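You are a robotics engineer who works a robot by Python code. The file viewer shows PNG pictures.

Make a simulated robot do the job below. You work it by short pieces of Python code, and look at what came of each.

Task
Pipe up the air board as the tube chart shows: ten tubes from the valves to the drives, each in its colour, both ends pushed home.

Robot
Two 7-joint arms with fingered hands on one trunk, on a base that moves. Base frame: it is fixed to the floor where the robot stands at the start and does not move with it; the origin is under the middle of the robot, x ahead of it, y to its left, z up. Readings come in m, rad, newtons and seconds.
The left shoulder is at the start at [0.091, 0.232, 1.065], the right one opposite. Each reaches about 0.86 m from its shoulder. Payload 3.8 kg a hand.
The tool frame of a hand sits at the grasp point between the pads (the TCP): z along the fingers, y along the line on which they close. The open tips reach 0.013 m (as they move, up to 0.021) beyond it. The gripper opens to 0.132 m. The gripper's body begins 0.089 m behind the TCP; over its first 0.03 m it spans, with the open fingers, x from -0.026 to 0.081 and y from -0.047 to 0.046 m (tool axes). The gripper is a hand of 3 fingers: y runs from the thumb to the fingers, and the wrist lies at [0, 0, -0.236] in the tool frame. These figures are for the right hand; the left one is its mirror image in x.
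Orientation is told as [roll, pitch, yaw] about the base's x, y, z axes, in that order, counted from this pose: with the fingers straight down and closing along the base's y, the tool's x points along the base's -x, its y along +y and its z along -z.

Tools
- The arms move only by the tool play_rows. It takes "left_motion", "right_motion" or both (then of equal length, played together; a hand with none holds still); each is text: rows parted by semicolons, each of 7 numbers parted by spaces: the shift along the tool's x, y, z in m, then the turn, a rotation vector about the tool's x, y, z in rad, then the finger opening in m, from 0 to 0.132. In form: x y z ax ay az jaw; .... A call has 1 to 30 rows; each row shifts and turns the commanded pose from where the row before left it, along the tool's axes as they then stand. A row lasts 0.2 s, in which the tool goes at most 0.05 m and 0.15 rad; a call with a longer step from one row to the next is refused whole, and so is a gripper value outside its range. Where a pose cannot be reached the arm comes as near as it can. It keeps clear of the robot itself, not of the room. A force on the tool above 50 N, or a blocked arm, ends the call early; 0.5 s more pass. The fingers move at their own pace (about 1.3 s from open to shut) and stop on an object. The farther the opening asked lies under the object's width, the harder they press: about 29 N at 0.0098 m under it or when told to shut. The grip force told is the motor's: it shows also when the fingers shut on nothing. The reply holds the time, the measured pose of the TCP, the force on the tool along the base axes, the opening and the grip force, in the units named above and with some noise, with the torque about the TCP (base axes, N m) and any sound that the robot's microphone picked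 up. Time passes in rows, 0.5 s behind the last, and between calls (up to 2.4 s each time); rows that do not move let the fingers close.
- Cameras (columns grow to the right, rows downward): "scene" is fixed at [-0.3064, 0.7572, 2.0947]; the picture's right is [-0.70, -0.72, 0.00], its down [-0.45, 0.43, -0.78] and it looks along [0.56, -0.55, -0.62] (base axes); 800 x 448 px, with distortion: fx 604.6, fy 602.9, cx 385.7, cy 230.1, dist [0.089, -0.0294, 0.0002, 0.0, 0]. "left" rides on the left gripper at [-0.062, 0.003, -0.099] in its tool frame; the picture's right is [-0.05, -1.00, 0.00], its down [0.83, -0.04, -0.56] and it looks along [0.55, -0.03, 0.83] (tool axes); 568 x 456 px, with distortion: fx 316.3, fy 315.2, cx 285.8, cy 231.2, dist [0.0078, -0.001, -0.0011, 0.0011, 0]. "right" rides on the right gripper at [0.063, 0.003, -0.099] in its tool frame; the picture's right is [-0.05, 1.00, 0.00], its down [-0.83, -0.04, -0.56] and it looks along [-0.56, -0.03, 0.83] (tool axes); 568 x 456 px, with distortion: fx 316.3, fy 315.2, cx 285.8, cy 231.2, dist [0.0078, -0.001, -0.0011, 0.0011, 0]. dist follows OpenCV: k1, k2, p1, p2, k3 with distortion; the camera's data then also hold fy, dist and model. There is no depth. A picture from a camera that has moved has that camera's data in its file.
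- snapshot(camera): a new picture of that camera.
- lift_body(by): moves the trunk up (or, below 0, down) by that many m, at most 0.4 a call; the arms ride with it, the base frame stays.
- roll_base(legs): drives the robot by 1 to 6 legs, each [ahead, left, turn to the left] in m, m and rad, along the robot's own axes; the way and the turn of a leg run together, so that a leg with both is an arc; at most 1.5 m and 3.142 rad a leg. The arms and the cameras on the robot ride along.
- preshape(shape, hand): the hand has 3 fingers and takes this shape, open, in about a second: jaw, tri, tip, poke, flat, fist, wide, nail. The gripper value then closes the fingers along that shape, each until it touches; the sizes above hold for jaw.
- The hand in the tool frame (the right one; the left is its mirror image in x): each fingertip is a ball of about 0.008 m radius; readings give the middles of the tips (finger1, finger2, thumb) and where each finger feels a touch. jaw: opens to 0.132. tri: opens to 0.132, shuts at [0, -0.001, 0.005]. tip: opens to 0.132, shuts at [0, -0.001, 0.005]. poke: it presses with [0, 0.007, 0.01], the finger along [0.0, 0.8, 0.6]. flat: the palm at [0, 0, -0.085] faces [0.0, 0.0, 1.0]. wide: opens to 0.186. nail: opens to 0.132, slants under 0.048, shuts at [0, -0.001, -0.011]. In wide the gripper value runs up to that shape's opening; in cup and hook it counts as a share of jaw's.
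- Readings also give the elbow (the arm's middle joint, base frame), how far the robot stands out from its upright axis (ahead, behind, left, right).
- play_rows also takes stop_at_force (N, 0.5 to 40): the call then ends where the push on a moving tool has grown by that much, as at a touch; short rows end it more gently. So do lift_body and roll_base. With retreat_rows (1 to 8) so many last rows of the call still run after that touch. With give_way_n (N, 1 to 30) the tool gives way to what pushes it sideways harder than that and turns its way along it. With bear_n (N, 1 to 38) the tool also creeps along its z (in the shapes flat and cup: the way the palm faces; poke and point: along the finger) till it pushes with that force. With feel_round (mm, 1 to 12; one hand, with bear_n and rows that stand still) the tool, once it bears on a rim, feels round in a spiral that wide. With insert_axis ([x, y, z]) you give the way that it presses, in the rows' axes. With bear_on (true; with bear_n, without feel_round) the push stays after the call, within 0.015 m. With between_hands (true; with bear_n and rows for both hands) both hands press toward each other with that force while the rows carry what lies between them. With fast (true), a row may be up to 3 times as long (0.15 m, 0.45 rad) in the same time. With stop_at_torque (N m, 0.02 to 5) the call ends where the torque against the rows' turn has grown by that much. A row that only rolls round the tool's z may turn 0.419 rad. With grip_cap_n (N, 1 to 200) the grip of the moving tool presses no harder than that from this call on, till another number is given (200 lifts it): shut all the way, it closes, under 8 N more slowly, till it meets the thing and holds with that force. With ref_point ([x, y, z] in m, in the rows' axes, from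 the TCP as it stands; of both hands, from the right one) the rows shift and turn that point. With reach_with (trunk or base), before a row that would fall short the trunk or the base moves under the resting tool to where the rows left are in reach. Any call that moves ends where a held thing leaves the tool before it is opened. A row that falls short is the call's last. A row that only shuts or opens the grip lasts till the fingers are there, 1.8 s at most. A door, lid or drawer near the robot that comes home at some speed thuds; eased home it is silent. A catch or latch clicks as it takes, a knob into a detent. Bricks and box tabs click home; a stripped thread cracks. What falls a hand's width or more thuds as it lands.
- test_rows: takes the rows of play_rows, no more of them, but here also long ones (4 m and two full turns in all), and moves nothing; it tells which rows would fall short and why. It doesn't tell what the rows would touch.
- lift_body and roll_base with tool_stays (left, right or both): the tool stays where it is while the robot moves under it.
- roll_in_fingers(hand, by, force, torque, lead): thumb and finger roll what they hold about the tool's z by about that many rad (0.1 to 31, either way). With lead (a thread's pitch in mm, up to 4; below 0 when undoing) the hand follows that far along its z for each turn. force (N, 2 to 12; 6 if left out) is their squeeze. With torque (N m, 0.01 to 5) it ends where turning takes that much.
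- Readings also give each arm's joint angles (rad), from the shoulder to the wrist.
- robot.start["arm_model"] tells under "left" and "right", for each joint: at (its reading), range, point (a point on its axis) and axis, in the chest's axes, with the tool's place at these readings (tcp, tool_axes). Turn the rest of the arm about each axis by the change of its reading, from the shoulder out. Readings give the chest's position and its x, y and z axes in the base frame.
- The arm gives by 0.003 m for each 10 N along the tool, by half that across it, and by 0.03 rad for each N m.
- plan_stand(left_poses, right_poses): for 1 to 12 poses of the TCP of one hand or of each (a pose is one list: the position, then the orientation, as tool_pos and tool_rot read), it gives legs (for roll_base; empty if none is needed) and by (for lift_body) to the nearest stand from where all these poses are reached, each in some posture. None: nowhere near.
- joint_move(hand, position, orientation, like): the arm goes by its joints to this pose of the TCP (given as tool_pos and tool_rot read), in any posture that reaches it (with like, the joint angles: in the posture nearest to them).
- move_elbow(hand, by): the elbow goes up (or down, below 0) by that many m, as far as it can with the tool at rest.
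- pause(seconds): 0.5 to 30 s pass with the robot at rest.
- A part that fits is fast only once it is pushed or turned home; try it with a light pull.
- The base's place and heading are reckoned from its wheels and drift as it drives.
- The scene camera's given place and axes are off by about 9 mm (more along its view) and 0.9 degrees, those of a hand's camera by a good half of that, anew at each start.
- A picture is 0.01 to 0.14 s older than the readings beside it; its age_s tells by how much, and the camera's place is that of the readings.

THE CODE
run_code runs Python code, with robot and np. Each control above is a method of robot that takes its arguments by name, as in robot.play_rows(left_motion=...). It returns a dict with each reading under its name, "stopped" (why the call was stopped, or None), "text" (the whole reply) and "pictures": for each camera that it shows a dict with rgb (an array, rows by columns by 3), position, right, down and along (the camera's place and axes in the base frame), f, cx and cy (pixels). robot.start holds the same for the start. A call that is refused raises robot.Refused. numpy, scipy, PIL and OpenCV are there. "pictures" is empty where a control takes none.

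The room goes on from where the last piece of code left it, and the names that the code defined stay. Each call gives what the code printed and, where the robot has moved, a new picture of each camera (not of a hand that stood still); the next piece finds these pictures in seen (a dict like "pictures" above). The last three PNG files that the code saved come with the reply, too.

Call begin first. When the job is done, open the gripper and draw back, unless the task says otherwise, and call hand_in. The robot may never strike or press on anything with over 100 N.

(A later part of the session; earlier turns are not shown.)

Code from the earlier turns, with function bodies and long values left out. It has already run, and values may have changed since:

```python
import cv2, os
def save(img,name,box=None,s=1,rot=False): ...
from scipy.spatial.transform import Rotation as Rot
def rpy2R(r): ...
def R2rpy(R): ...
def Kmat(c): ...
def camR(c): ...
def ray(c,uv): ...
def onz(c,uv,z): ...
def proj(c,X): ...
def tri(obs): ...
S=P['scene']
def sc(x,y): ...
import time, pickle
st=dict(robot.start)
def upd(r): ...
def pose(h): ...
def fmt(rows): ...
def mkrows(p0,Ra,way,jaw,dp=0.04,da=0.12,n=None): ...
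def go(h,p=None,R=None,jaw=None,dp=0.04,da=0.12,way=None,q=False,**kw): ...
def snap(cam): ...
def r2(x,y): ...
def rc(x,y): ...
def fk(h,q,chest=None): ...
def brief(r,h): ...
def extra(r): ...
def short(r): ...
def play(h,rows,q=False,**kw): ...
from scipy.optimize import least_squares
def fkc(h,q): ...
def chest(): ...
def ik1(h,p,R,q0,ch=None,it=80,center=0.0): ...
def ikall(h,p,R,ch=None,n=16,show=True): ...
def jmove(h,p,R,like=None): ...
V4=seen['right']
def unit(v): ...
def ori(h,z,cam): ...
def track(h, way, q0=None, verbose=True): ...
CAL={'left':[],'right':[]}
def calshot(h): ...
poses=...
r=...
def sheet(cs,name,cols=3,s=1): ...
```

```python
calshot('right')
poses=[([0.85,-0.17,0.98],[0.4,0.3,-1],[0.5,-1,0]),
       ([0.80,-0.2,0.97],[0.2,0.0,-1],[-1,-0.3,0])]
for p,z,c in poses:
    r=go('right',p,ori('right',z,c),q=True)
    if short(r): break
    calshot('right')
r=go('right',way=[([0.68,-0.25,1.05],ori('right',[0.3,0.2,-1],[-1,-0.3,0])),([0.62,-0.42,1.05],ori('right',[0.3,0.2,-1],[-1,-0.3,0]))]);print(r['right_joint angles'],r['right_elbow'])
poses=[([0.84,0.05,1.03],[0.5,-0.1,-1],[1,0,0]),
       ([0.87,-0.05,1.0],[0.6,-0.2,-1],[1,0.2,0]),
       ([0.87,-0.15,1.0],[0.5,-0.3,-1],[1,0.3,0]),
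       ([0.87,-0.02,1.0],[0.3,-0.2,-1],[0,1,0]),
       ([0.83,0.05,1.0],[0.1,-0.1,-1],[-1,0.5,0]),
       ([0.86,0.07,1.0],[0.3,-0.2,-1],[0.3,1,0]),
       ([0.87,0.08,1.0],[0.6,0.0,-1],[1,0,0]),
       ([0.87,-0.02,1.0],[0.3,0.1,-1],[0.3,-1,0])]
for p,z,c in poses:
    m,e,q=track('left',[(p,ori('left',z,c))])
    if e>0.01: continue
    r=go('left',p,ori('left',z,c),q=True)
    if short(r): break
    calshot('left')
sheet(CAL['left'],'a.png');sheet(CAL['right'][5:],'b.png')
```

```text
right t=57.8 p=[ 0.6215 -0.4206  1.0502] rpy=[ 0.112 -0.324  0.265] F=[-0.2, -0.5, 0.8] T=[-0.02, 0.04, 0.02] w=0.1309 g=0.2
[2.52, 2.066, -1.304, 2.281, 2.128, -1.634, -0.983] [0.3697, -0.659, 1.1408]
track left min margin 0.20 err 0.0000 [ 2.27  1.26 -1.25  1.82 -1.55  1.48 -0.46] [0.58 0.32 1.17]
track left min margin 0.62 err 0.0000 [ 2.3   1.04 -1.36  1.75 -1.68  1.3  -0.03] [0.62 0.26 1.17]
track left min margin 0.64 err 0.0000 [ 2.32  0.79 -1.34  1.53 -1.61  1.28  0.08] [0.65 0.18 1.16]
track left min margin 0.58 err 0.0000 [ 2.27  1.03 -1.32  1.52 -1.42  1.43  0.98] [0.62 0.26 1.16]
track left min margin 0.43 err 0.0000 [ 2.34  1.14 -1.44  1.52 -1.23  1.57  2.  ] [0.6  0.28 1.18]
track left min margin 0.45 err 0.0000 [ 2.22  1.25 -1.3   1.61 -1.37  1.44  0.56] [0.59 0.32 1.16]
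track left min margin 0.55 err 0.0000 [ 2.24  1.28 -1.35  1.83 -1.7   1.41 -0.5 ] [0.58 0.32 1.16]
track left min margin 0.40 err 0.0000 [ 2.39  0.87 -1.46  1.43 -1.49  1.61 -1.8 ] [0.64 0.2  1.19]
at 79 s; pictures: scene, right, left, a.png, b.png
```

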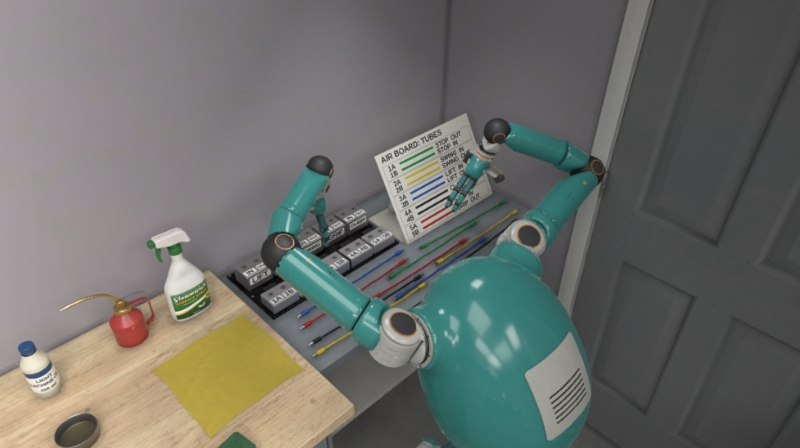

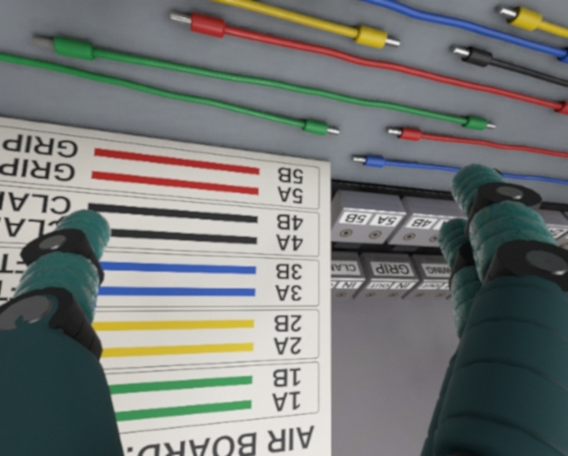

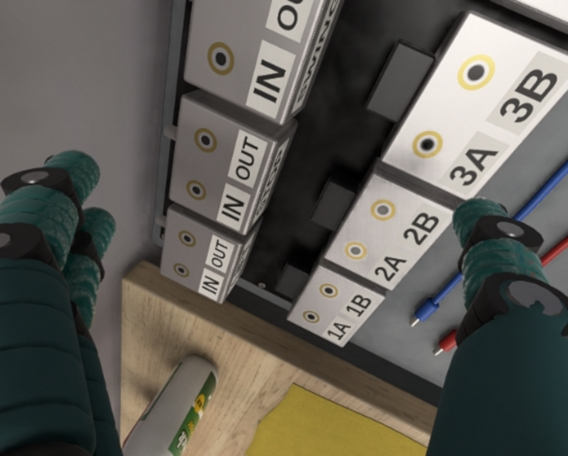

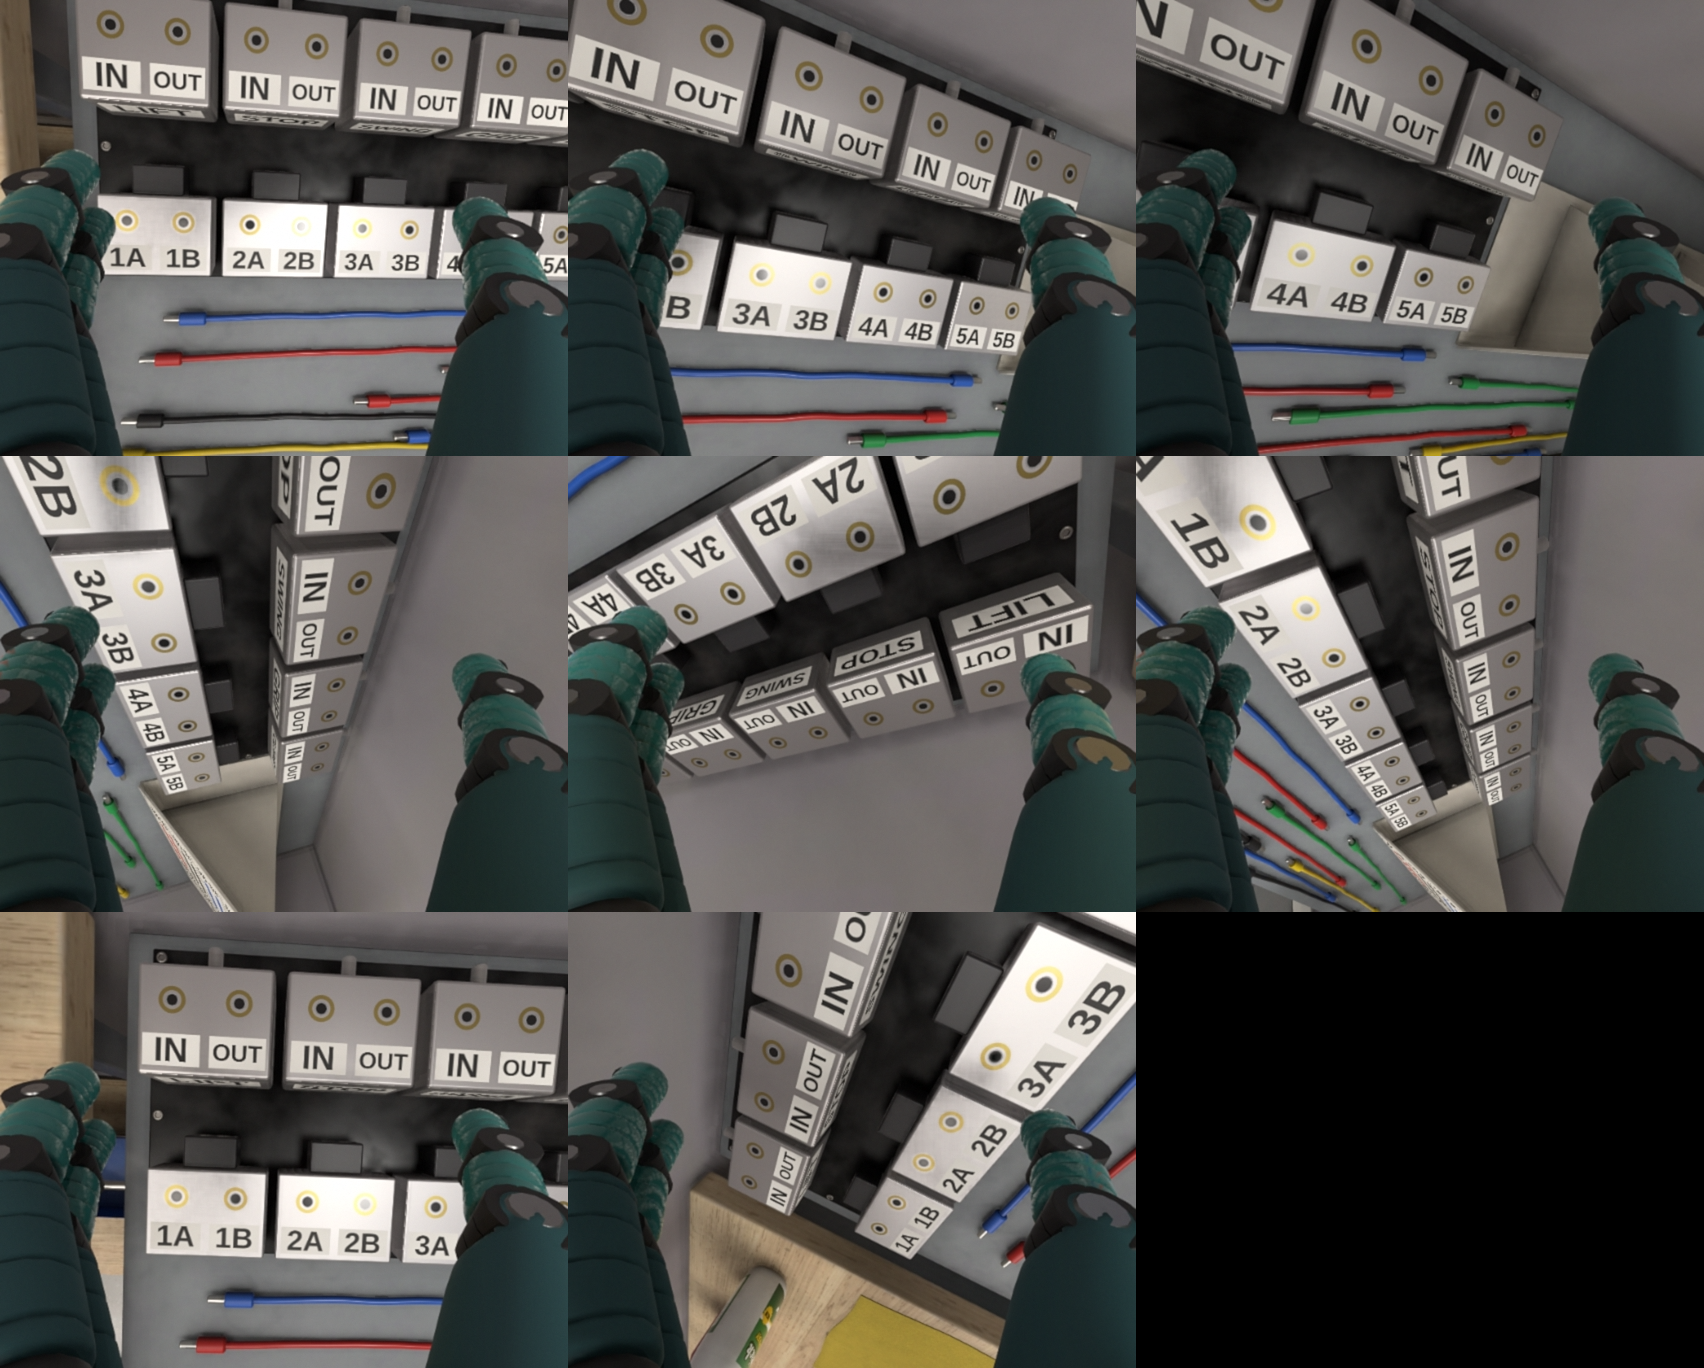

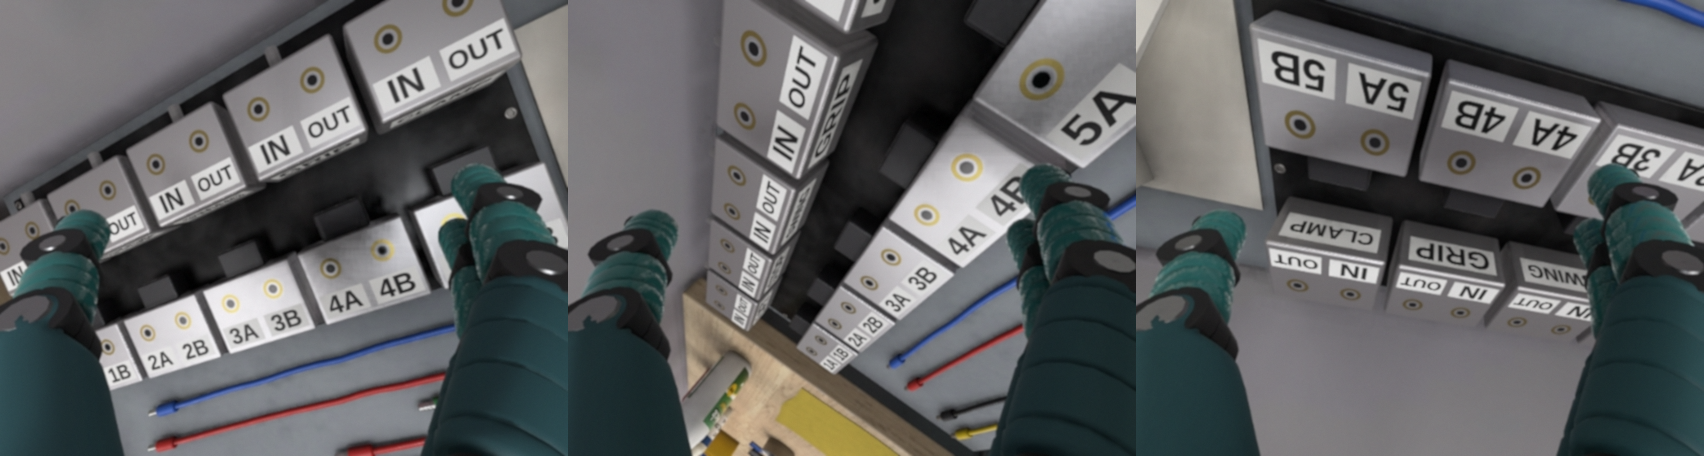

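```python
CL=CAL['left'];CR=CAL['right']
a=tri([(CL[0],(126,220)),(CL[6],(176,284)),(CL[7],(311,316))]);b=tri([(CL[0],(109,24)),(CL[6],(172,87)),(CL[7],(181,270))])
c=tri([(CR[1],(149,139)),(CR[7],(164,124)),(CR[0],(249,185))]);d=tri([(CL[2],(401,135)),(CR[7],(162,286)),(CR[1],(188,281))])
print(a,b,c,d,sep='\n')
VN=['1A','1B','2A','2B','3A','3B','4A','4B','5A','5B']
DN=[n+s for n in['LIFT','STOP','SWING','GRIP','CLAMP'] for s in('_IN','_OUT')]
SK={}
for names,p0,p1 in((VN,a[0],c[0]),(DN,b[0],d[0])):
    for i,n in enumerate(names):
        f=((i//2)*0.095+(i%2)*0.042)/(4*0.095+0.042); SK[n]=p0+(p1-p0)*f
def topdown(c,ctr,half=0.018,res=0.00025,hy=None):
    hy=hy or half
    gx=np.arange(half,-half-1e-9,-res);gy=np.arange(hy,-hy-1e-9,-res)
    X,Y=np.meshgrid(gx,gy,indexing='ij')
    Pw=np.stack([X+ctr[0],Y+ctr[1],np.full_like(X,ctr[2])],-1).reshape(-1,3)
    Yc=(Pw-c['position'])@camR(c).T
    uv=projc(c,Yc).reshape(len(gx),len(gy),2).astype(np.float32)
    return cv2.remap(np.asarray(c['rgb']),uv[...,0],uv[...,1],cv2.INTER_CUBIC),uv
def projc(c,Y):
    z=np.maximum(Y[:,2],1e-3);x=Y[:,0]/z;y=Y[:,1]/z;k1,k2,p1,p2,k3=c['dist'];r2=np.minimum(x*x+y*y,4);d=1+k1*r2+k2*r2*r2
    return np.stack([c['f']*(x*d+2*p1*x*y+p2*(r2+2*x*x))+c['cx'],c['fy']*(y*d+p1*(r2+2*y*y)+2*p2*x*y)+c['cy']],-1)
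def proj(c,X): return projc(c,(np.atleast_2d(np.array(X,float))-c['position'])@camR(c).T)
g=np.arange(-40,41)*0.25;rr=np.hypot(*np.meshgrid(g,g))
RT=cv2.GaussianBlur(((rr>5.0)&(rr<8.0)).astype(np.float32),(0,0),3)
def findsock(c,X,half=0.02):
    u=proj(c,X)[0]
    if not(12<u[0]<556 and 12<u[1]<444): return None
    im,uv=topdown(c,X,half); im=im.astype(np.float32)
    y=((im[...,0]+im[...,1])/2-im[...,2])
    m=cv2.matchTemplate(y,RT,cv2.TM_CCOEFF_NORMED); i,j=np.unravel_index(m.argmax(),m.shape)
    if i in(0,m.shape[0]-1) or j in(0,m.shape[1]-1): return None
    di=(m[i-1,j]-m[i+1,j])/(2*(m[i-1,j]-2*m[i,j]+m[i+1,j]));dj=(m[i,j-1]-m[i,j+1])/(2*(m[i,j-1]-2*m[i,j]+m[i,j+1]))
    Xn=np.array(X)+[half-(i+di+40)*0.00025,half-(j+dj+40)*0.00025,0]
    return proj(c,Xn)[0],m[i,j],Xn
OBS=[]
for h in CAL:
    for k,cc in enumerate(CAL[h]):
        for n,X in SK.items():
            f=findsock(cc,X)
            if f and f[1]>0.75 and np.linalg.norm(cc['position']-X)<0.36: OBS.append((h,k,n,f[0],f[1]))
print(len(OBS))
MC={'left':np.zeros(6),'right':np.zeros(6)}
def corr(c,h,x=None):
    x=MC[h] if x is None else x
    if 'raw' in c: c=c['raw']
    d=dict(c); d['raw']=c; M=camR(c)
    d['position']=np.array(c['position'])+M.T@x[:3]; M2=Rot.from_rotvec(x[3:]).as_matrix()@M
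    d['right'],d['down'],d['along']=M2; return d
names=list(SK)
def resid(x,pervw=True):
    out=[];cams={};o=12+60
    for hi,h in enumerate(('left','right')):
        for k,cc in enumerate(CAL[h]):
            e=x[o:o+6];o+=6
            cams[h,k]=corr(cc,h,x[6*hi:6*hi+6]+e); out+=list(e[:3]/0.0004*0.3)+list(e[3:]/0.0015*0.3)
    for h,k,n,uv,_ in OBS:
        i=names.index(n); out+=list(proj(cams[h,k],x[12+3*i:15+3*i])[0]-uv)
    return np.array(out)
nv=len(CL)+len(CR)
x0=np.r_[np.zeros(12),np.concatenate([SK[n] for n in names]),np.zeros(6*nv)]
so=least_squares(resid,x0,loss='soft_l1',f_scale=0.5,x_scale=0.001,max_nfev=25)
x=so.x;print('L',x[:6],'R',x[6:12]);rr_=so.fun[6*nv:];print('rms',np.sqrt((rr_**2).mean()),np.abs(rr_).max())
for i,n in enumerate(names): print(n,x[12+3*i:15+3*i],sum(o[2]==n for o in OBS))
print(x[72:].reshape(-1,6)*1000)
```

```text
(array([0.8195, 0.1564, 0.8836]), [0.0018294401204455508, 0.0009375557333123867, 0.0009092628625070293])
(array([0.9534, 0.1568, 0.9047]), [0.0011748421431504194, 0.0005087884245020348, 0.0009834338393150375])
(array([ 0.8172, -0.2709,  0.8928]), [0.0008649164017386632, 0.0017151800253207797, 0.0010739872649336143])
(array([ 0.9534, -0.2714,  0.9069]), [0.0026077104421859077, 0.002108230504795739, 0.0029972676653445794])
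162
L [ 0.0014  0.0014 -0.0001  0.0127  0.0003 -0.0002] R [ 0.0038 -0.0018 -0.0034  0.0038 -0.0045 -0.0036]
rms 0.07837002700222503 0.42664830604280723
1A [0.8166 0.1525 0.8913] 3
1B [0.8164 0.1104 0.8911] 6
2A [0.8164 0.0582 0.891 ] 9
2B [0.8163 0.0159 0.8911] 10
3A [ 0.8162 -0.0362  0.891 ] 13
3B [ 0.8162 -0.0783  0.891 ] 13
4A [ 0.8161 -0.1305  0.891 ] 10
4B [ 0.816  -0.1727  0.8911] 7
5A [ 0.816  -0.225   0.8911] 7
5B [ 0.8159 -0.2672  0.8911] 5
LIFT_IN [0.9468 0.1521 0.9115] 3
LIFT_OUT [0.9468 0.1101 0.9113] 4
STOP_IN [0.9468 0.058  0.9112] 7
STOP_OUT [0.9468 0.0158 0.9111] 10
SWING_IN [ 0.9467 -0.0363  0.9112] 12
SWING_OUT [ 0.9467 -0.0785  0.9111] 12
GRIP_IN [ 0.9466 -0.1307  0.9111] 12
GRIP_OUT [ 0.9466 -0.1729  0.9112] 9
CLAMP_IN [ 0.9465 -0.2251  0.9112] 6
CLAMP_OUT [ 0.9466 -0.2674  0.9112] 4
[[ 0.4521  0.8007 -0.599   1.3392 -0.0195 -0.7744]
 [-0.0301 -0.5813 -0.3392 -1.4579  0.032   0.4927]
 [ 0.0114  0.1285  0.4266  0.6399 -0.1393 -0.249 ]
 [-0.2617  0.1855 -0.57    0.757   0.8063 -0.3433]
 [ 0.1493  0.0877  0.1343 -0.142  -0.5284  0.1035]
 [-0.524   0.1632  0.0833  0.8366  0.269   0.9766]
 [ 0.0891 -0.2321  0.3204 -0.3789  0.3606 -0.8928]
 [ 0.0664 -0.5107  0.3628 -1.9601 -0.7842  0.6976]
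 [ 0.1942 -0.4838 -0.0614 -2.5735 -0.8752  0.0648]
 [ 0.3121 -0.0605  0.2344  0.1321 -0.8741  0.8271]
 [ 0.2361  0.6751  0.4267  2.3902 -0.0403 -0.6158]
 [-0.3355 -0.1397 -0.333  -0.6548  1.0257  0.1221]
 [ 1.2644  0.3091 -0.1357  0.9857 -2.3801 -1.166 ]
 [-0.4538  0.1678 -1.0317  0.0857  1.6572 -0.9335]
 [-0.2425 -0.2864  0.2158  0.2295 -0.2589  2.019 ]
 [-0.46   -0.0662  0.2902 -0.689   1.5916 -0.0136]]
at 79 s; pictures: none, as the robot has not moved
```

```python
MC['left']=x[:6].copy();MC['right']=x[6:12].copy()
for i,n in enumerate(names): SK[n]=x[12+3*i:15+3*i].copy()
# camera mount in the tool frame
MT={}
for h in CAL:
    ps=[];Rs=[]
    for cc in CAL[h]:
        c2=corr(cc,h); ps.append(cc['tR'].T@(c2['position']-cc['tp'])); Rs.append(camR(c2)@cc['tR'])
    MT[h]=(np.mean(ps,0),Rot.from_matrix(Rs).mean().as_matrix()); print(h,MT[h][0],np.std(ps,0)); print(MT[h][1])
def shot(h):
    c=corr(snap(h),h); c['tp'],c['tR']=pose(h); return c
CLc=[corr(c,'left') for c in CL];CRc=[corr(c,'right') for c in CR]
print('blue L tip',tri([(CLc[0],(164,319)),(CLc[6],(208,388)),(CRc[5],(149,414))]))
print('blue L sleeve',tri([(CLc[0],(192,318)),(CLc[6],(239,388)),(CRc[5],(168,409))]))
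print('shelf back-left corner',onz(CLc[6],(132,22),0.85),onz(CLc[6],(500,46),0.85))
r=go('left',way=[([0.72,0.05,1.05],ori('left',[0.4,0,-1],[1,-0.3,0])),([0.66,0.02,1.02],ori('left',[0.5,0,-1],[1,0,0]))]);ML=shot('left')
r=go('left',[0.62,0.22,1.08],ori('left',[0.5,0,-1],[1,0,0]))
r=go('right',[0.60,-0.45,1.0],ori('right',[0.0,0,-1],[-1,0,0]));MR1=shot('right');print(r['right_joint angles'])
r=go('right',[0.60,-0.22,1.0],ori('right',[0.0,0,-1],[-1,0,0]));MR2=shot('right')
ims=[topdown(c,[0.66,-0.27,0.856],0.14,0.0006,0.48)[0] for c in(ML,MR2,MR1)]
save(np.vstack(ims),'a.png')
```

```text
left [-0.0619  0.0015 -0.1003] [0.001  0.001  0.0007]
[[-0.0513 -0.9987 -0.0003]
 [ 0.8237 -0.0422 -0.5654]
 [ 0.5646 -0.0293  0.8248]]
right [ 0.0662  0.0068 -0.1012] [0.0007 0.0011 0.0011]
[[-0.051   0.9987 -0.0058]
 [-0.828  -0.0455 -0.5588]
 [-0.5584 -0.0237  0.8293]]
blue L tip (array([0.7203, 0.1341, 0.8562]), [0.0015306162179262982, 0.0010199380177158795, 0.0005544722467708032])
blue L sleeve (array([0.7198, 0.1086, 0.8542]), [0.0020793198920786037, 0.0010552946093101312, 0.0010595084149251023])
shelf back-left corner [1.0179 0.2059 0.85  ] [ 1.0175 -0.0953  0.85  ]
left t=82.0 p=[0.6594 0.0218 1.0217] rpy=[-0.001 -0.467  0.005] F=[0.7, 0.0, 0.1] T=[-0.01, 0.01, 0.04] w=0.1319 g=0.0
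left t=83.8 p=[0.6246 0.2174 1.0785] rpy=[-0.002 -0.459 -0.002] F=[-0.5, -0.1, 1.0] T=[-0.05, -0.04, 0.04] w=0.1319 g=0.2
right t=85.1 p=[ 0.5989 -0.4494  1.0019] rpy=[-0.005 -0.002 -0.007] F=[0.6, 0.4, 0.1] T=[-0.03, 0.0, 0.0] w=0.1309 g=0.1
[2.435, 1.97, -1.393, 2.269, 2.103, -1.817, -0.67]
right t=86.7 p=[ 0.6003 -0.2219  1.    ] rpy=[-0.003 -0.002  0.001] F=[-0.5, 0.2, -0.6] T=[0.02, -0.01, 0.0] w=0.1309 g=0.0
at 87 s; pictures: scene, right, left, a.png
```

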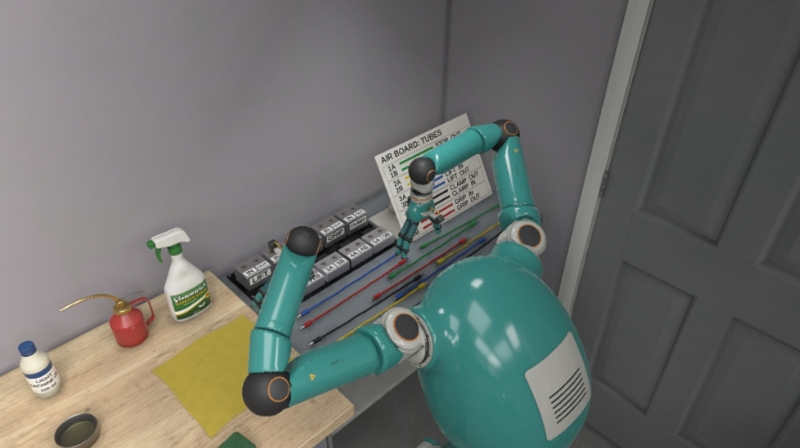

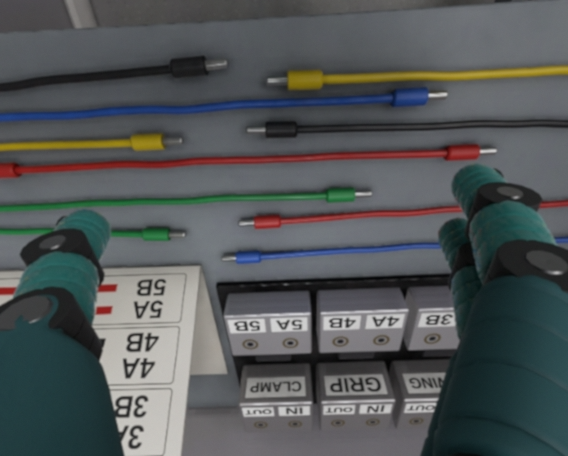

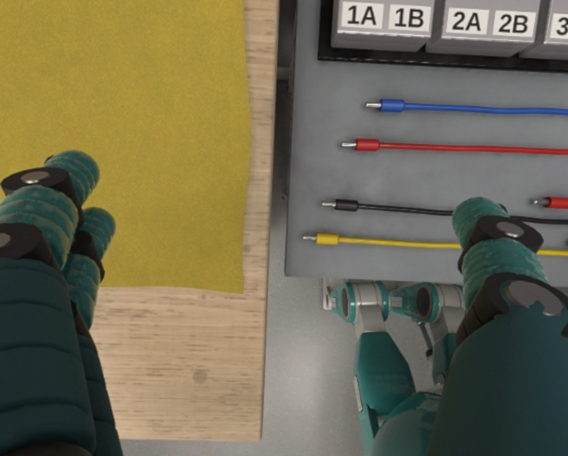

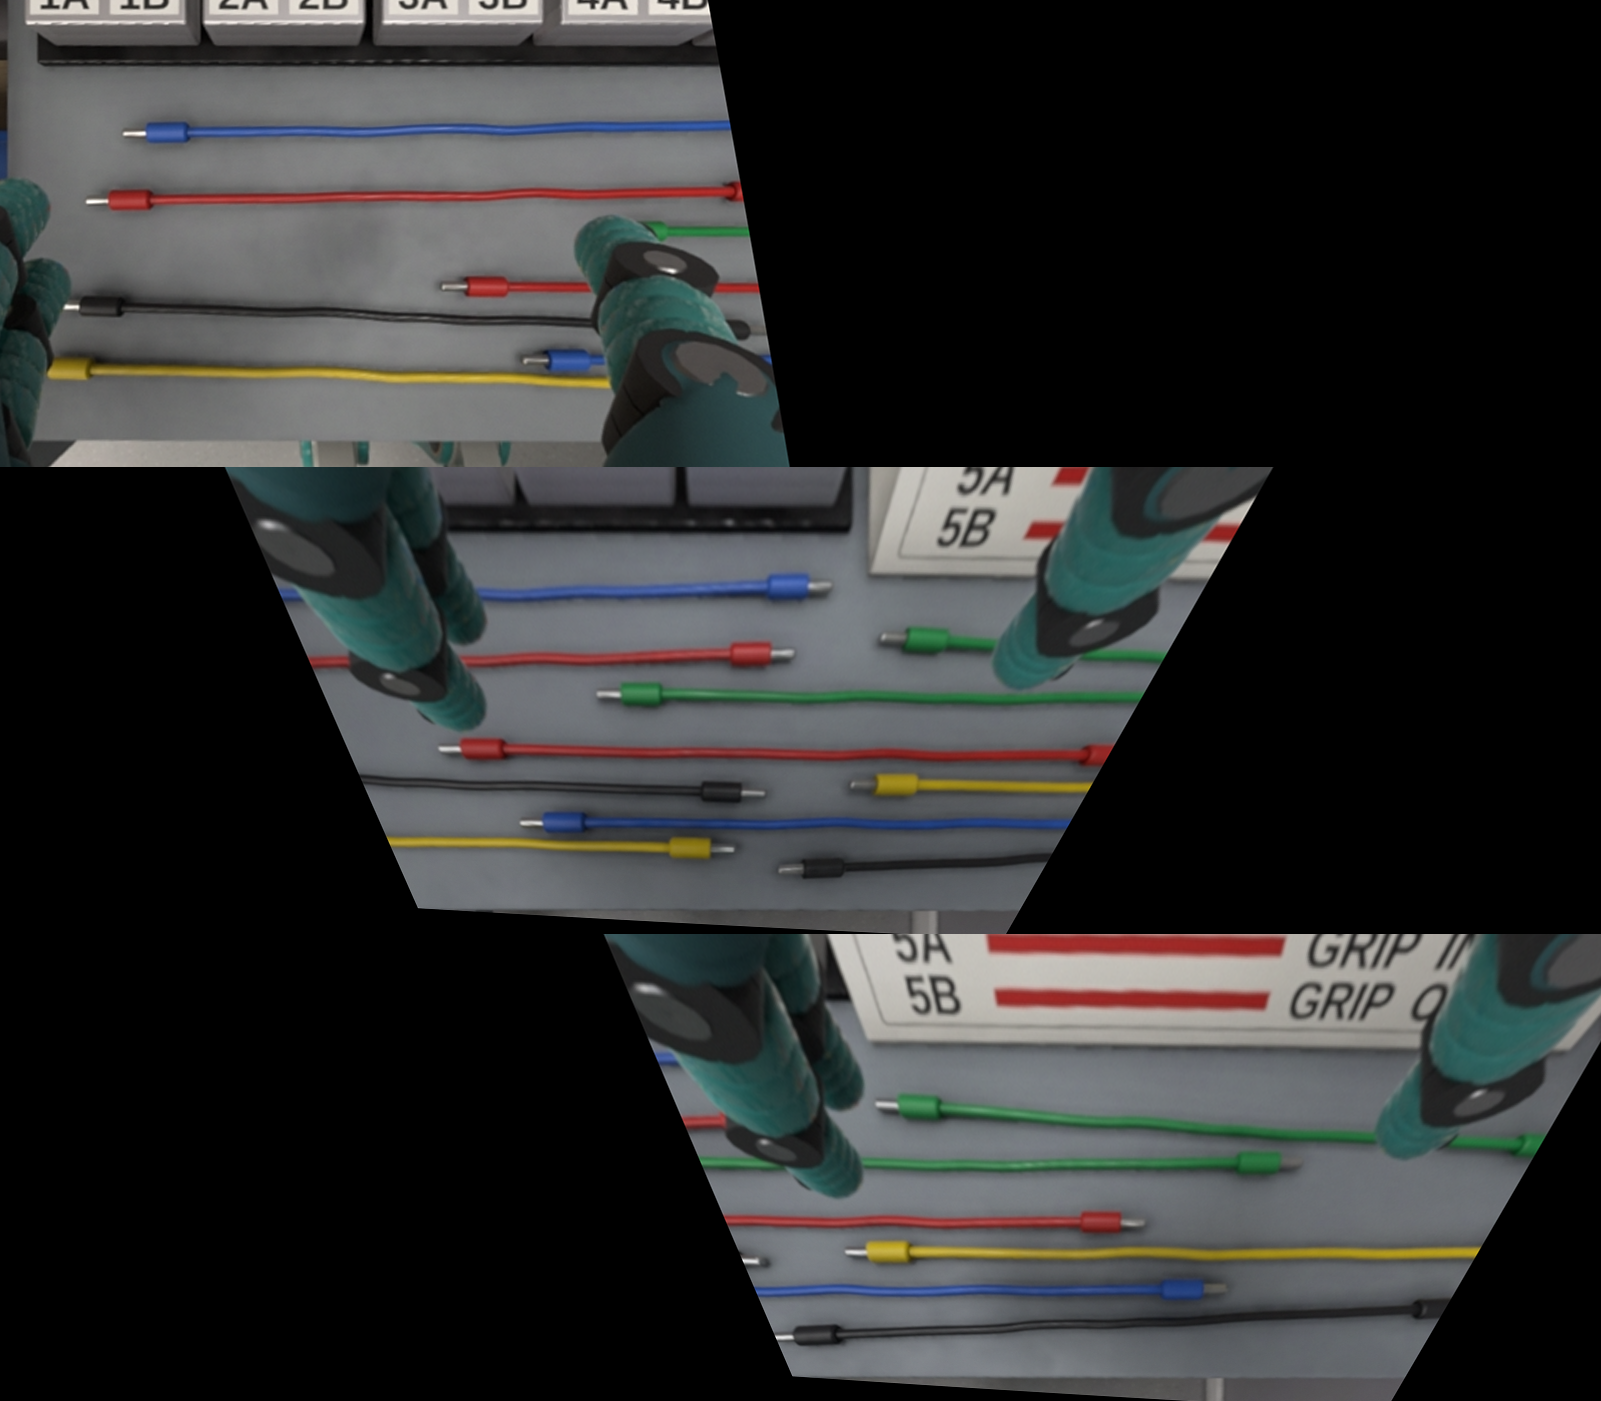

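```python
PL={'blue1':((0.7208,0.1098),(0.7286,-0.2628)),'red1':((0.680,0.132),(0.6878,-0.2406)),'green1':((0.6638,-0.1746),(0.6626,-0.5454)),'green2':((0.696,-0.3414),(0.673,-0.712)),
'red2':((0.6296,-0.081),(0.627,-0.4506)),'black1':((0.6164,0.149),(0.605,-0.2226)),'yellow2':((0.609,-0.3228),(0.61,-0.695)),'blue2':((0.586,-0.130),(0.587,-0.499)),'yellow1':((0.579,0.168),(0.5714,-0.204)),'black2':((0.559,-0.2796),(0.575,-0.652))}
def mpose(h,n=4):
    ps=[];Rs=[]
    for i in range(n):
        r=upd(robot.pause(seconds=0.5)); p,R=pose(h); ps.append(p);Rs.append(R)
    p=np.mean(ps,0);R=Rot.from_matrix(Rs).mean().as_matrix()
    st[h+'_tool_pos']=p;st[h+'_tool_rot']=R2rpy(R)
    return p,R,np.array(ps)
t0=time.time();p,R,ps=mpose('left',8);print(time.time()-t0,ps.std(0),ps)
def grid(c,ctr,half=0.04,res=0.0002,marks=(),name='a.png',hy=None):
    hy=hy or half
    im=topdown(c,ctr,half,res,hy)[0].copy()
    for X in marks:
        u=int(round((hy-(X[1]-ctr[1]))/res));v=int(round((half-(X[0]-ctr[0]))/res))
        cv2.drawMarker(im,(u,v),(255,0,255),cv2.MARKER_CROSS,24,1)
    if name: save(im,name)
    return im
Rp=ori('left',[0,0,-1],[0,1,0])
track('left',[([0.6164,0.149,0.92],Rp)])
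r=go('left',[0.6164,0.149,0.92],Rp,jaw=0.05)
c=shot('left'); grid(c,[0.6164,0.149,0.856],marks=[[0.6164,0.149]]);print(r['left_joint angles'],r['left_elbow'])
```

```text
3.168712854385376 [0. 0. 0.] [[0.6241 0.2173 1.0786]
 [0.6241 0.2174 1.0785]
 [0.6241 0.2174 1.0786]
 [0.6241 0.2174 1.0786]
 [0.6241 0.2174 1.0786]
 [0.6241 0.2174 1.0786]
 [0.6241 0.2174 1.0786]
 [0.6241 0.2174 1.0786]]
track left min margin 0.11 err 0.0000 [ 1.98  1.7  -1.12  2.38 -1.2   1.59  1.15] [0.47 0.41 1.14]
left t=94.0 p=[0.614  0.152  0.9187] rpy=[0.001 0.001 1.571] F=[0.0, -0.5, 0.6] T=[0.03, -0.01, 0.0] w=0.0488 g=0.0
[2.269, 1.733, -1.473, 2.391, -1.206, 1.518, 1.122] [0.4594, 0.4081, 1.1613]
at 94 s; pictures: scene, left, a.png
```

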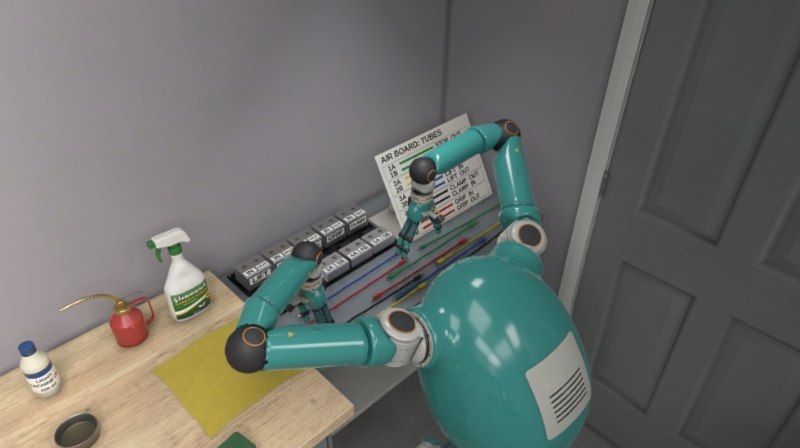

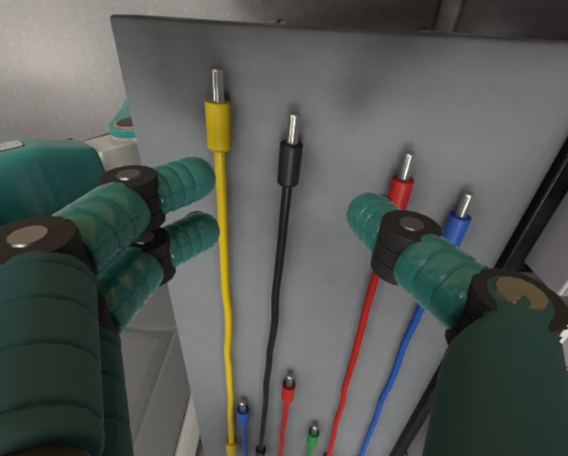

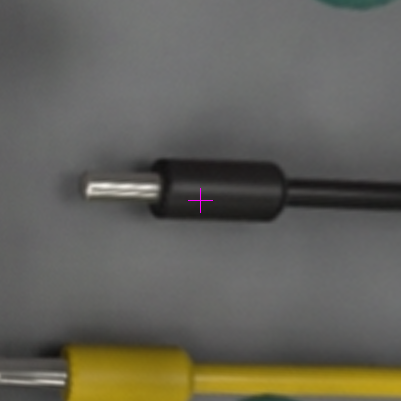

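```python
c1=c
r=go('left',[0.6185,0.1455,0.885],Rp,jaw=0.03)
r=go('left',[0.6185,0.1455,0.885],Rp)
c=shot('left'); a=grid(c,[0.6185,0.1455,0.856],marks=[[0.6185,0.1455]],name=None,half=0.03,res=0.0001)
b=grid(c1,[0.6185,0.1455,0.856],marks=[[0.6185,0.1455]],name=None,half=0.03,res=0.0001);save(np.hstack([b,a]),'a.png')
print(r['text'])
```

```text
left t=94.7 p=[0.6199 0.1454 0.8859] rpy=[0.001 0.003 1.57 ] F=[-0.4, 0.6, -0.5] T=[0.02, 0.02, 0.02] w=0.0344 g=9.1
left t=95.3 p=[0.6179 0.1447 0.885 ] rpy=[0.    0.003 1.57 ] F=[-0.2, -0.5, -1.0] T=[-0.01, -0.02, 0.0] w=0.0294 g=0.0
t: 95.3
left_tool_pos: [0.6179, 0.1447, 0.885]
left_tool_rot: [0.0, 0.003, 1.57]
left_wrist_force: [-0.2, -0.5, -1.0]
left_ft_torque: [-0.01, -0.02, 0.0]
left_grip_width: 0.0294
left_grasp_force: 0.0
left_shape: jaw
left_fingertips: [[-0.0116, 0.0225, 0.0047], [0.0126, 0.0226, 0.0045], [0.0006, -0.0216, 0.0029]]
left_joint angles: [2.187, 1.696, -1.504, 2.414, -1.304, 1.438, 1.155]
left_elbow: [0.4731, 0.4052, 1.1508]
right_tool_pos: [0.6002, -0.2227, 0.9981]
right_tool_rot: [-0.001, -0.005, 0.001]
right_wrist_force: [0.0, 0.5, 0.2]
right_ft_torque: [0.03, 0.03, -0.02]
right_grip_width: 0.1309
right_grasp_force: 0.0
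right_shape: jaw
right_fingertips: [[0.0117, 0.0741, 0.0047], [-0.0122, 0.0737, 0.0048], [-0.0003, -0.0753, 0.0039]]
right_joint angles: [2.576, 1.239, -1.435, 2.251, 2.176, -1.524, -0.016]
right_elbow: [0.5698, -0.5197, 1.2299]
left joints allow a turn about the tool's z of: [4.189, -1.745]
trunk travel left (down, up): [-0.352, 0.13]
robot x, y, heading: [0.2576, -0.1153, 0.011]
stands out: [0.427, 0.28, 0.586, 0.473]
chest position: [0.3052, -0.1146, 1.0521]
chest axes: [[0.8763, 0.0127, -0.4815], [-0.0145, 0.9999, 0.0], [0.4815, 0.007, 0.8764]]
at 95 s; pictures: scene, left, a.png
```

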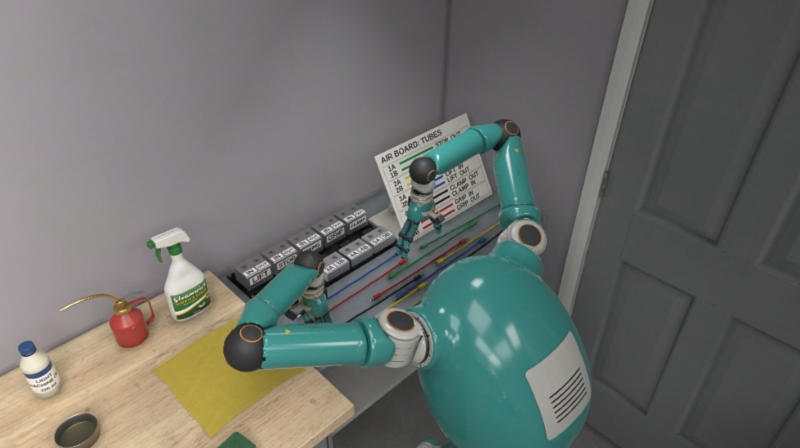

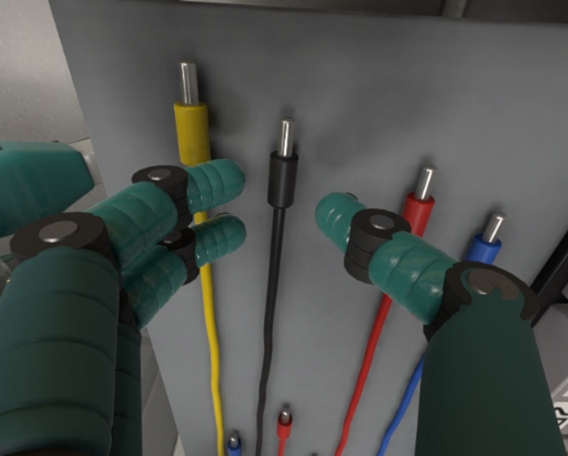

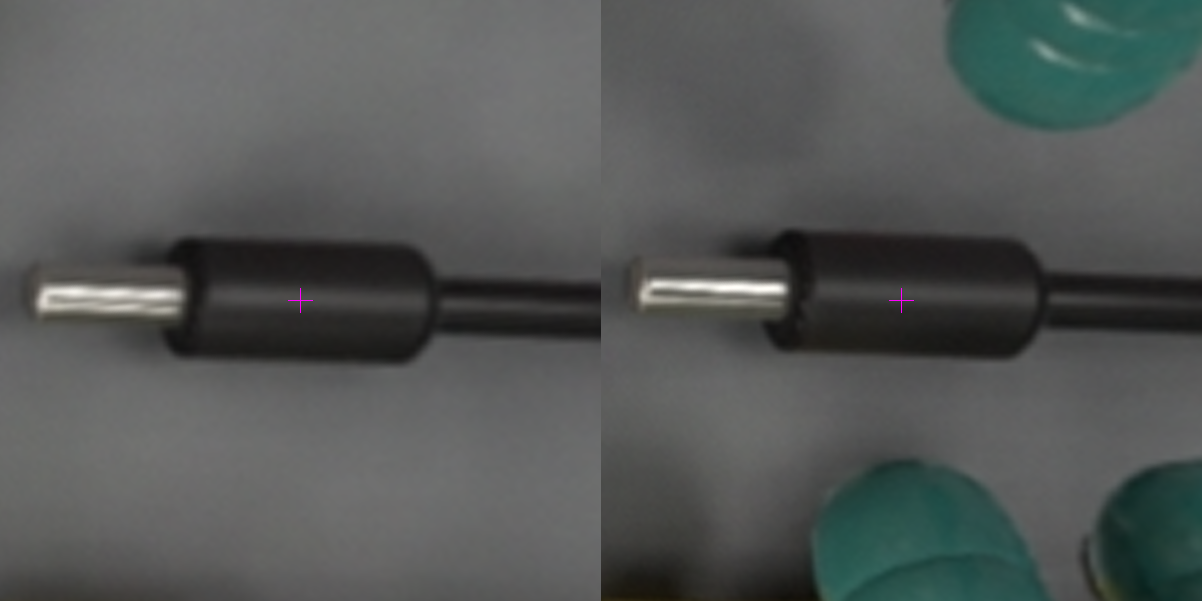

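```python
Rp=ori('left',[0,0,-1],[0.03,1,0])
r=go('left',[0.619,0.1453,0.872],Rp,jaw=0.024)
r=go('left',[0.619,0.1453,0.858],Rp,dp=0.002,stop_at_force=3)
print(r['text'][:900])
```

```text
left t=96.0 p=[0.6189 0.1463 0.8714] rpy=[-0.005 -0.005  1.544] F=[0.0, 0.5, -0.4] T=[-0.01, -0.03, 0.02] w=0.0252 g=0.5
left t=97.7 p=[0.6191 0.1432 0.8655] rpy=[0.001 0.002 1.535] F=[-0.1, 0.7, 0.2] T=[-0.02, 0.01, -0.01] w=0.0239 g=0.0 STOP:stopped in row 6 (left hand): the force on the tool changed by as much as was asked; the commanded pose now lies on the row's line, as far along as the tool got
    left_touch : [[-0.0116, 0.0191, 0.0148], [0.0115, 0.0192, 0.0149], None]
    stopped in row 6 (left hand) : the force on the tool changed by as much as was asked; the commanded pose now lies on the row's line, as far along as the tool got
t: 97.7
left_tool_pos: [0.6191, 0.1432, 0.8655]
left_tool_rot: [0.001, 0.002, 1.535]
left_wrist_force: [-0.1, 0.7, 0.2]
left_ft_torque: [-0.02, 0.01, -0.01]
left_grip_width: 0.0239
left_grasp_force: 0.0
left_shape: jaw
left_fingertips: [[-0.0124, 0.02, 0.0046], [0.0119, 0.0198, 0.0051], [-0.0003, -0.021, 0.0043]]
left_touch: [[-0.0116, 0.0191, 0.0148], [0.0115, 0.0192, 0.0149], -]
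left_joint angles: [2.135, 1.679, -1.522, 2.424, -1.365, 1.396, 1.138]
left_elbow: [0.4796, 0.4036, 1.1449]
right_tool_pos: [0.6002, -0.2228, 0.9981]
right_tool_rot: [-0.001, -0.005, 0.001]
right_wrist_force: [0.3, 0.3, 0.0]
right_ft_torque: [-0.03, 0.03, 0.0]
right_grip_width: 0.1309
right_grasp_force: 0.1
right_shape: jaw
right_fingertips: [[0.0117, 0.0741, 0.0047], [-0.0122, 0.0737, 0.0048], [-0.0003, -0.0753, 0.0039]]
right_joint angles: [2.576, 1.239, -1.435, 2.251, 2.178, -1.524, -0.016]
right_elbow: [0.5
at 98 s; pictures: scene, left
```

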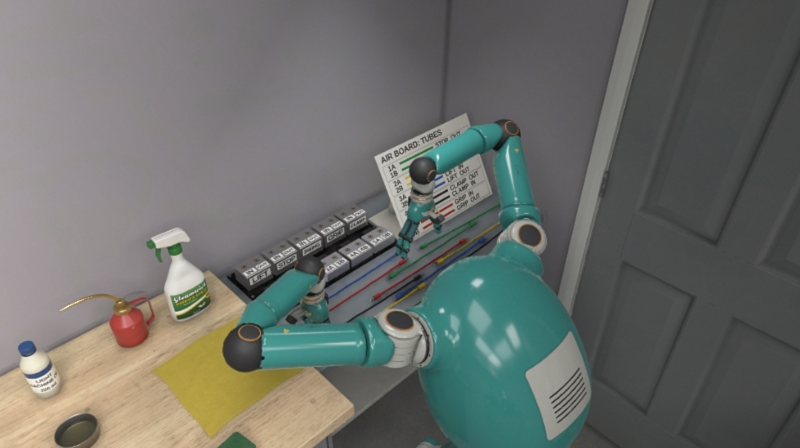

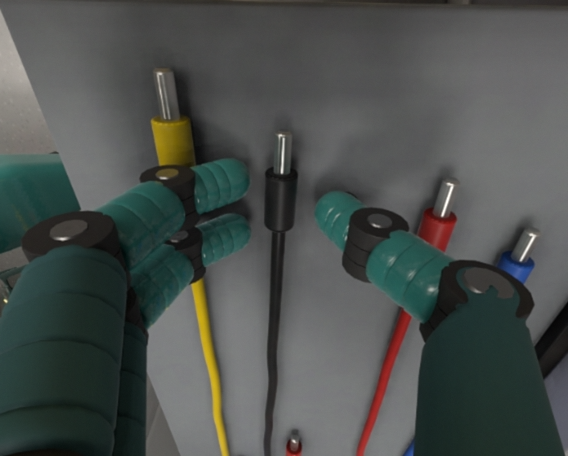

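```python
def settle(t=0.5): return upd(robot.pause(seconds=t))
def goto(h,p=None,R=None,jaw=None,tol=0.0004,atol=0.004,n=3,q=True,**kw):
    p0,Ra=pose(h); p=p0 if p is None else np.array(p,float); R=Ra if R is None else R
    for i in range(n):
        r=go(h,p,R,jaw,q=True,**kw)
        if r['stopped'] or short(r): return r
        r=settle(); p1,R1=pose(h)
        if np.linalg.norm(p1-p)<tol and np.linalg.norm(Rot.from_matrix(R1.T@R).as_rotvec())<atol: break
    if not q: brief(r,h)
    return r
def grip(h,w,cap=None,q=False,**kw):
    if cap: kw['grip_cap_n']=cap
    r=play(h,[[0,0,0,0,0,0,w]]*2,q=True,**kw)
    if not q: brief(r,h); print('    tips',r[h+'_fingertips'])
    return r
settle()
r=goto('left',[0.619,0.1453,0.866],Rp,q=False)
r=grip('left',0.0,cap=10)
a=snap('left')
r=go('left',[0.619,0.1453,0.90],Rp,dp=0.008)
b=snap('left'); sheet([a,b],'a.png',2)
```

```text
left t=101.3 p=[0.6189 0.1456 0.866 ] rpy=[0.003 0.002 1.535] F=[1.0, -0.1, -0.3] T=[0.01, -0.03, -0.01] w=0.0238 g=0.1
    left_mean force : [-0.34, 0.16, -0.05]
    right_mean force : [0.05, -0.1, 0.05]
left t=102.8 p=[0.6189 0.1455 0.8659] rpy=[0.001 0.002 1.535] F=[-0.1, 0.2, 0.1] T=[0.01, 0.0, -0.01] w=0.0068 g=10.1
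    left_mean force : [-0.13, -0.05, 0.61]
    left_touch : [[-0.0108, 0.0046, 0.0066], [0.0091, 0.0057, 0.0067], [0.0003, -0.0065, 0.0061]]
    right_mean force : [0.06, -0.03, -0.26]
    tips [[-0.0118, 0.0095, 0.0042], [0.0124, 0.0101, 0.0052], [-0.0008, -0.0123, 0.0033]]
left t=104.2 p=[0.6183 0.1442 0.9   ] rpy=[0.    0.003 1.546] F=[0.0, -0.3, -0.3] T=[0.03, -0.01, -0.01] w=0.0064 g=10.2
    left_touch : [[-0.0112, 0.0051, 0.0074], [0.0088, 0.0045, 0.0065], [0.0003, -0.006, 0.0064]]
at 104 s; pictures: scene, left, a.png
```

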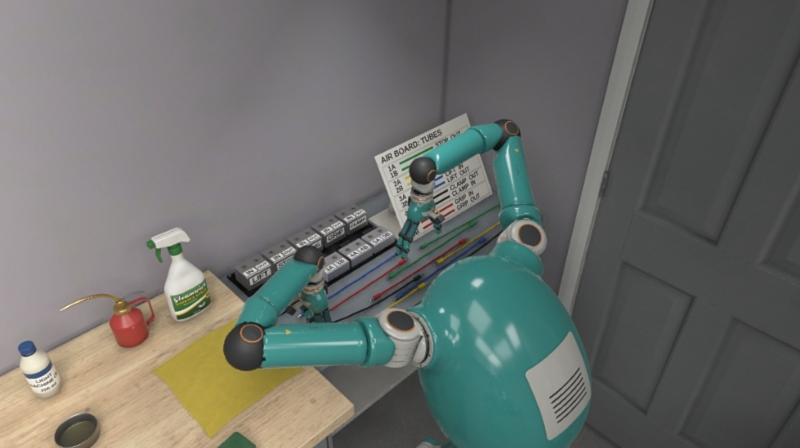

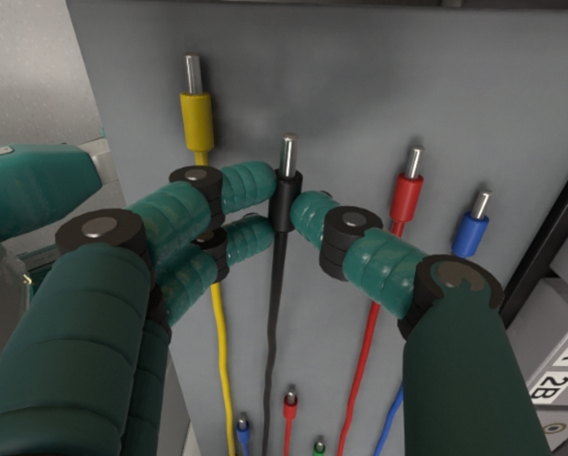

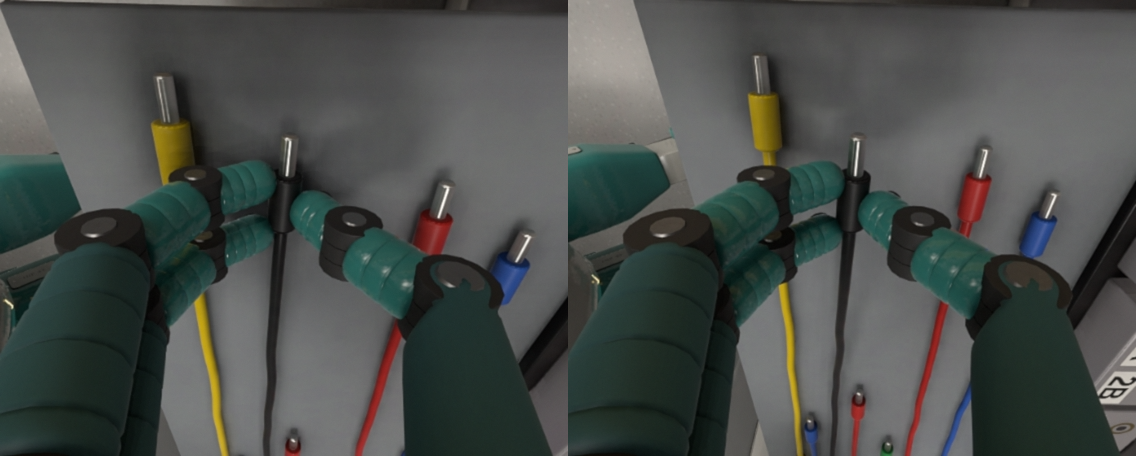

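```python
Rv=ori('right',[0.1,0.35,-1],[0,-1,0])
track('right',[([0.63,-0.36,1.0],Rv)])
r=go('right',[0.63,-0.36,1.0],Rv);print(r['right_joint angles'],r['right_elbow'])
R1=ori('left',[0.1,-0.7,-0.7],[0,1,0])
track('left',[([0.615,0.06,1.05],R1)])
r=go('left',[0.615,0.06,1.05],R1,dp=0.02);settle(1)
a=shot('right');S1=snap('scene');save(S1['rgb'],'a.png',(230,150,530,380),4)
```

```text
track right min margin 0.14 err 0.0000 [ 1.93  1.94 -0.94  2.28  2.23 -1.42 -2.25] [ 0.41 -0.65  1.16]
right t=107.4 p=[ 0.6314 -0.36    0.9993] rpy=[-0.11  -0.335  1.614] F=[0.0, 0.3, 0.1] T=[0.0, 0.0, 0.0] w=0.1309 g=0.0
    left_touch : [[-0.011, 0.0053, 0.007], [0.0088, 0.0048, 0.0067], [-0.0002, -0.0053, 0.0063]]
[2.243, 1.939, -1.26, 2.285, 2.21, -1.417, -2.251] [0.4121, -0.6494, 1.1529]
track left min margin 0.12 err 0.0000 [ 2.08  1.99 -1.11  2.3  -0.6   1.07  0.7 ] [0.38 0.43 1.16]
left t=109.6 p=[0.6168 0.0741 1.025 ] rpy=[-0.151  0.63   1.466] F=[-1.0, -0.4, 0.1] T=[0.01, 0.03, 0.02] w=0.0000 g=7.8 STOP:stopped in row 9 (left hand): the held thing left the tool; the commanded pose is now the measured one
    heard : thud
    stopped in row 9 (left hand) : the held thing left the tool; the commanded pose is now the measured one
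at 112 s; pictures: scene, right, left, a.png
```

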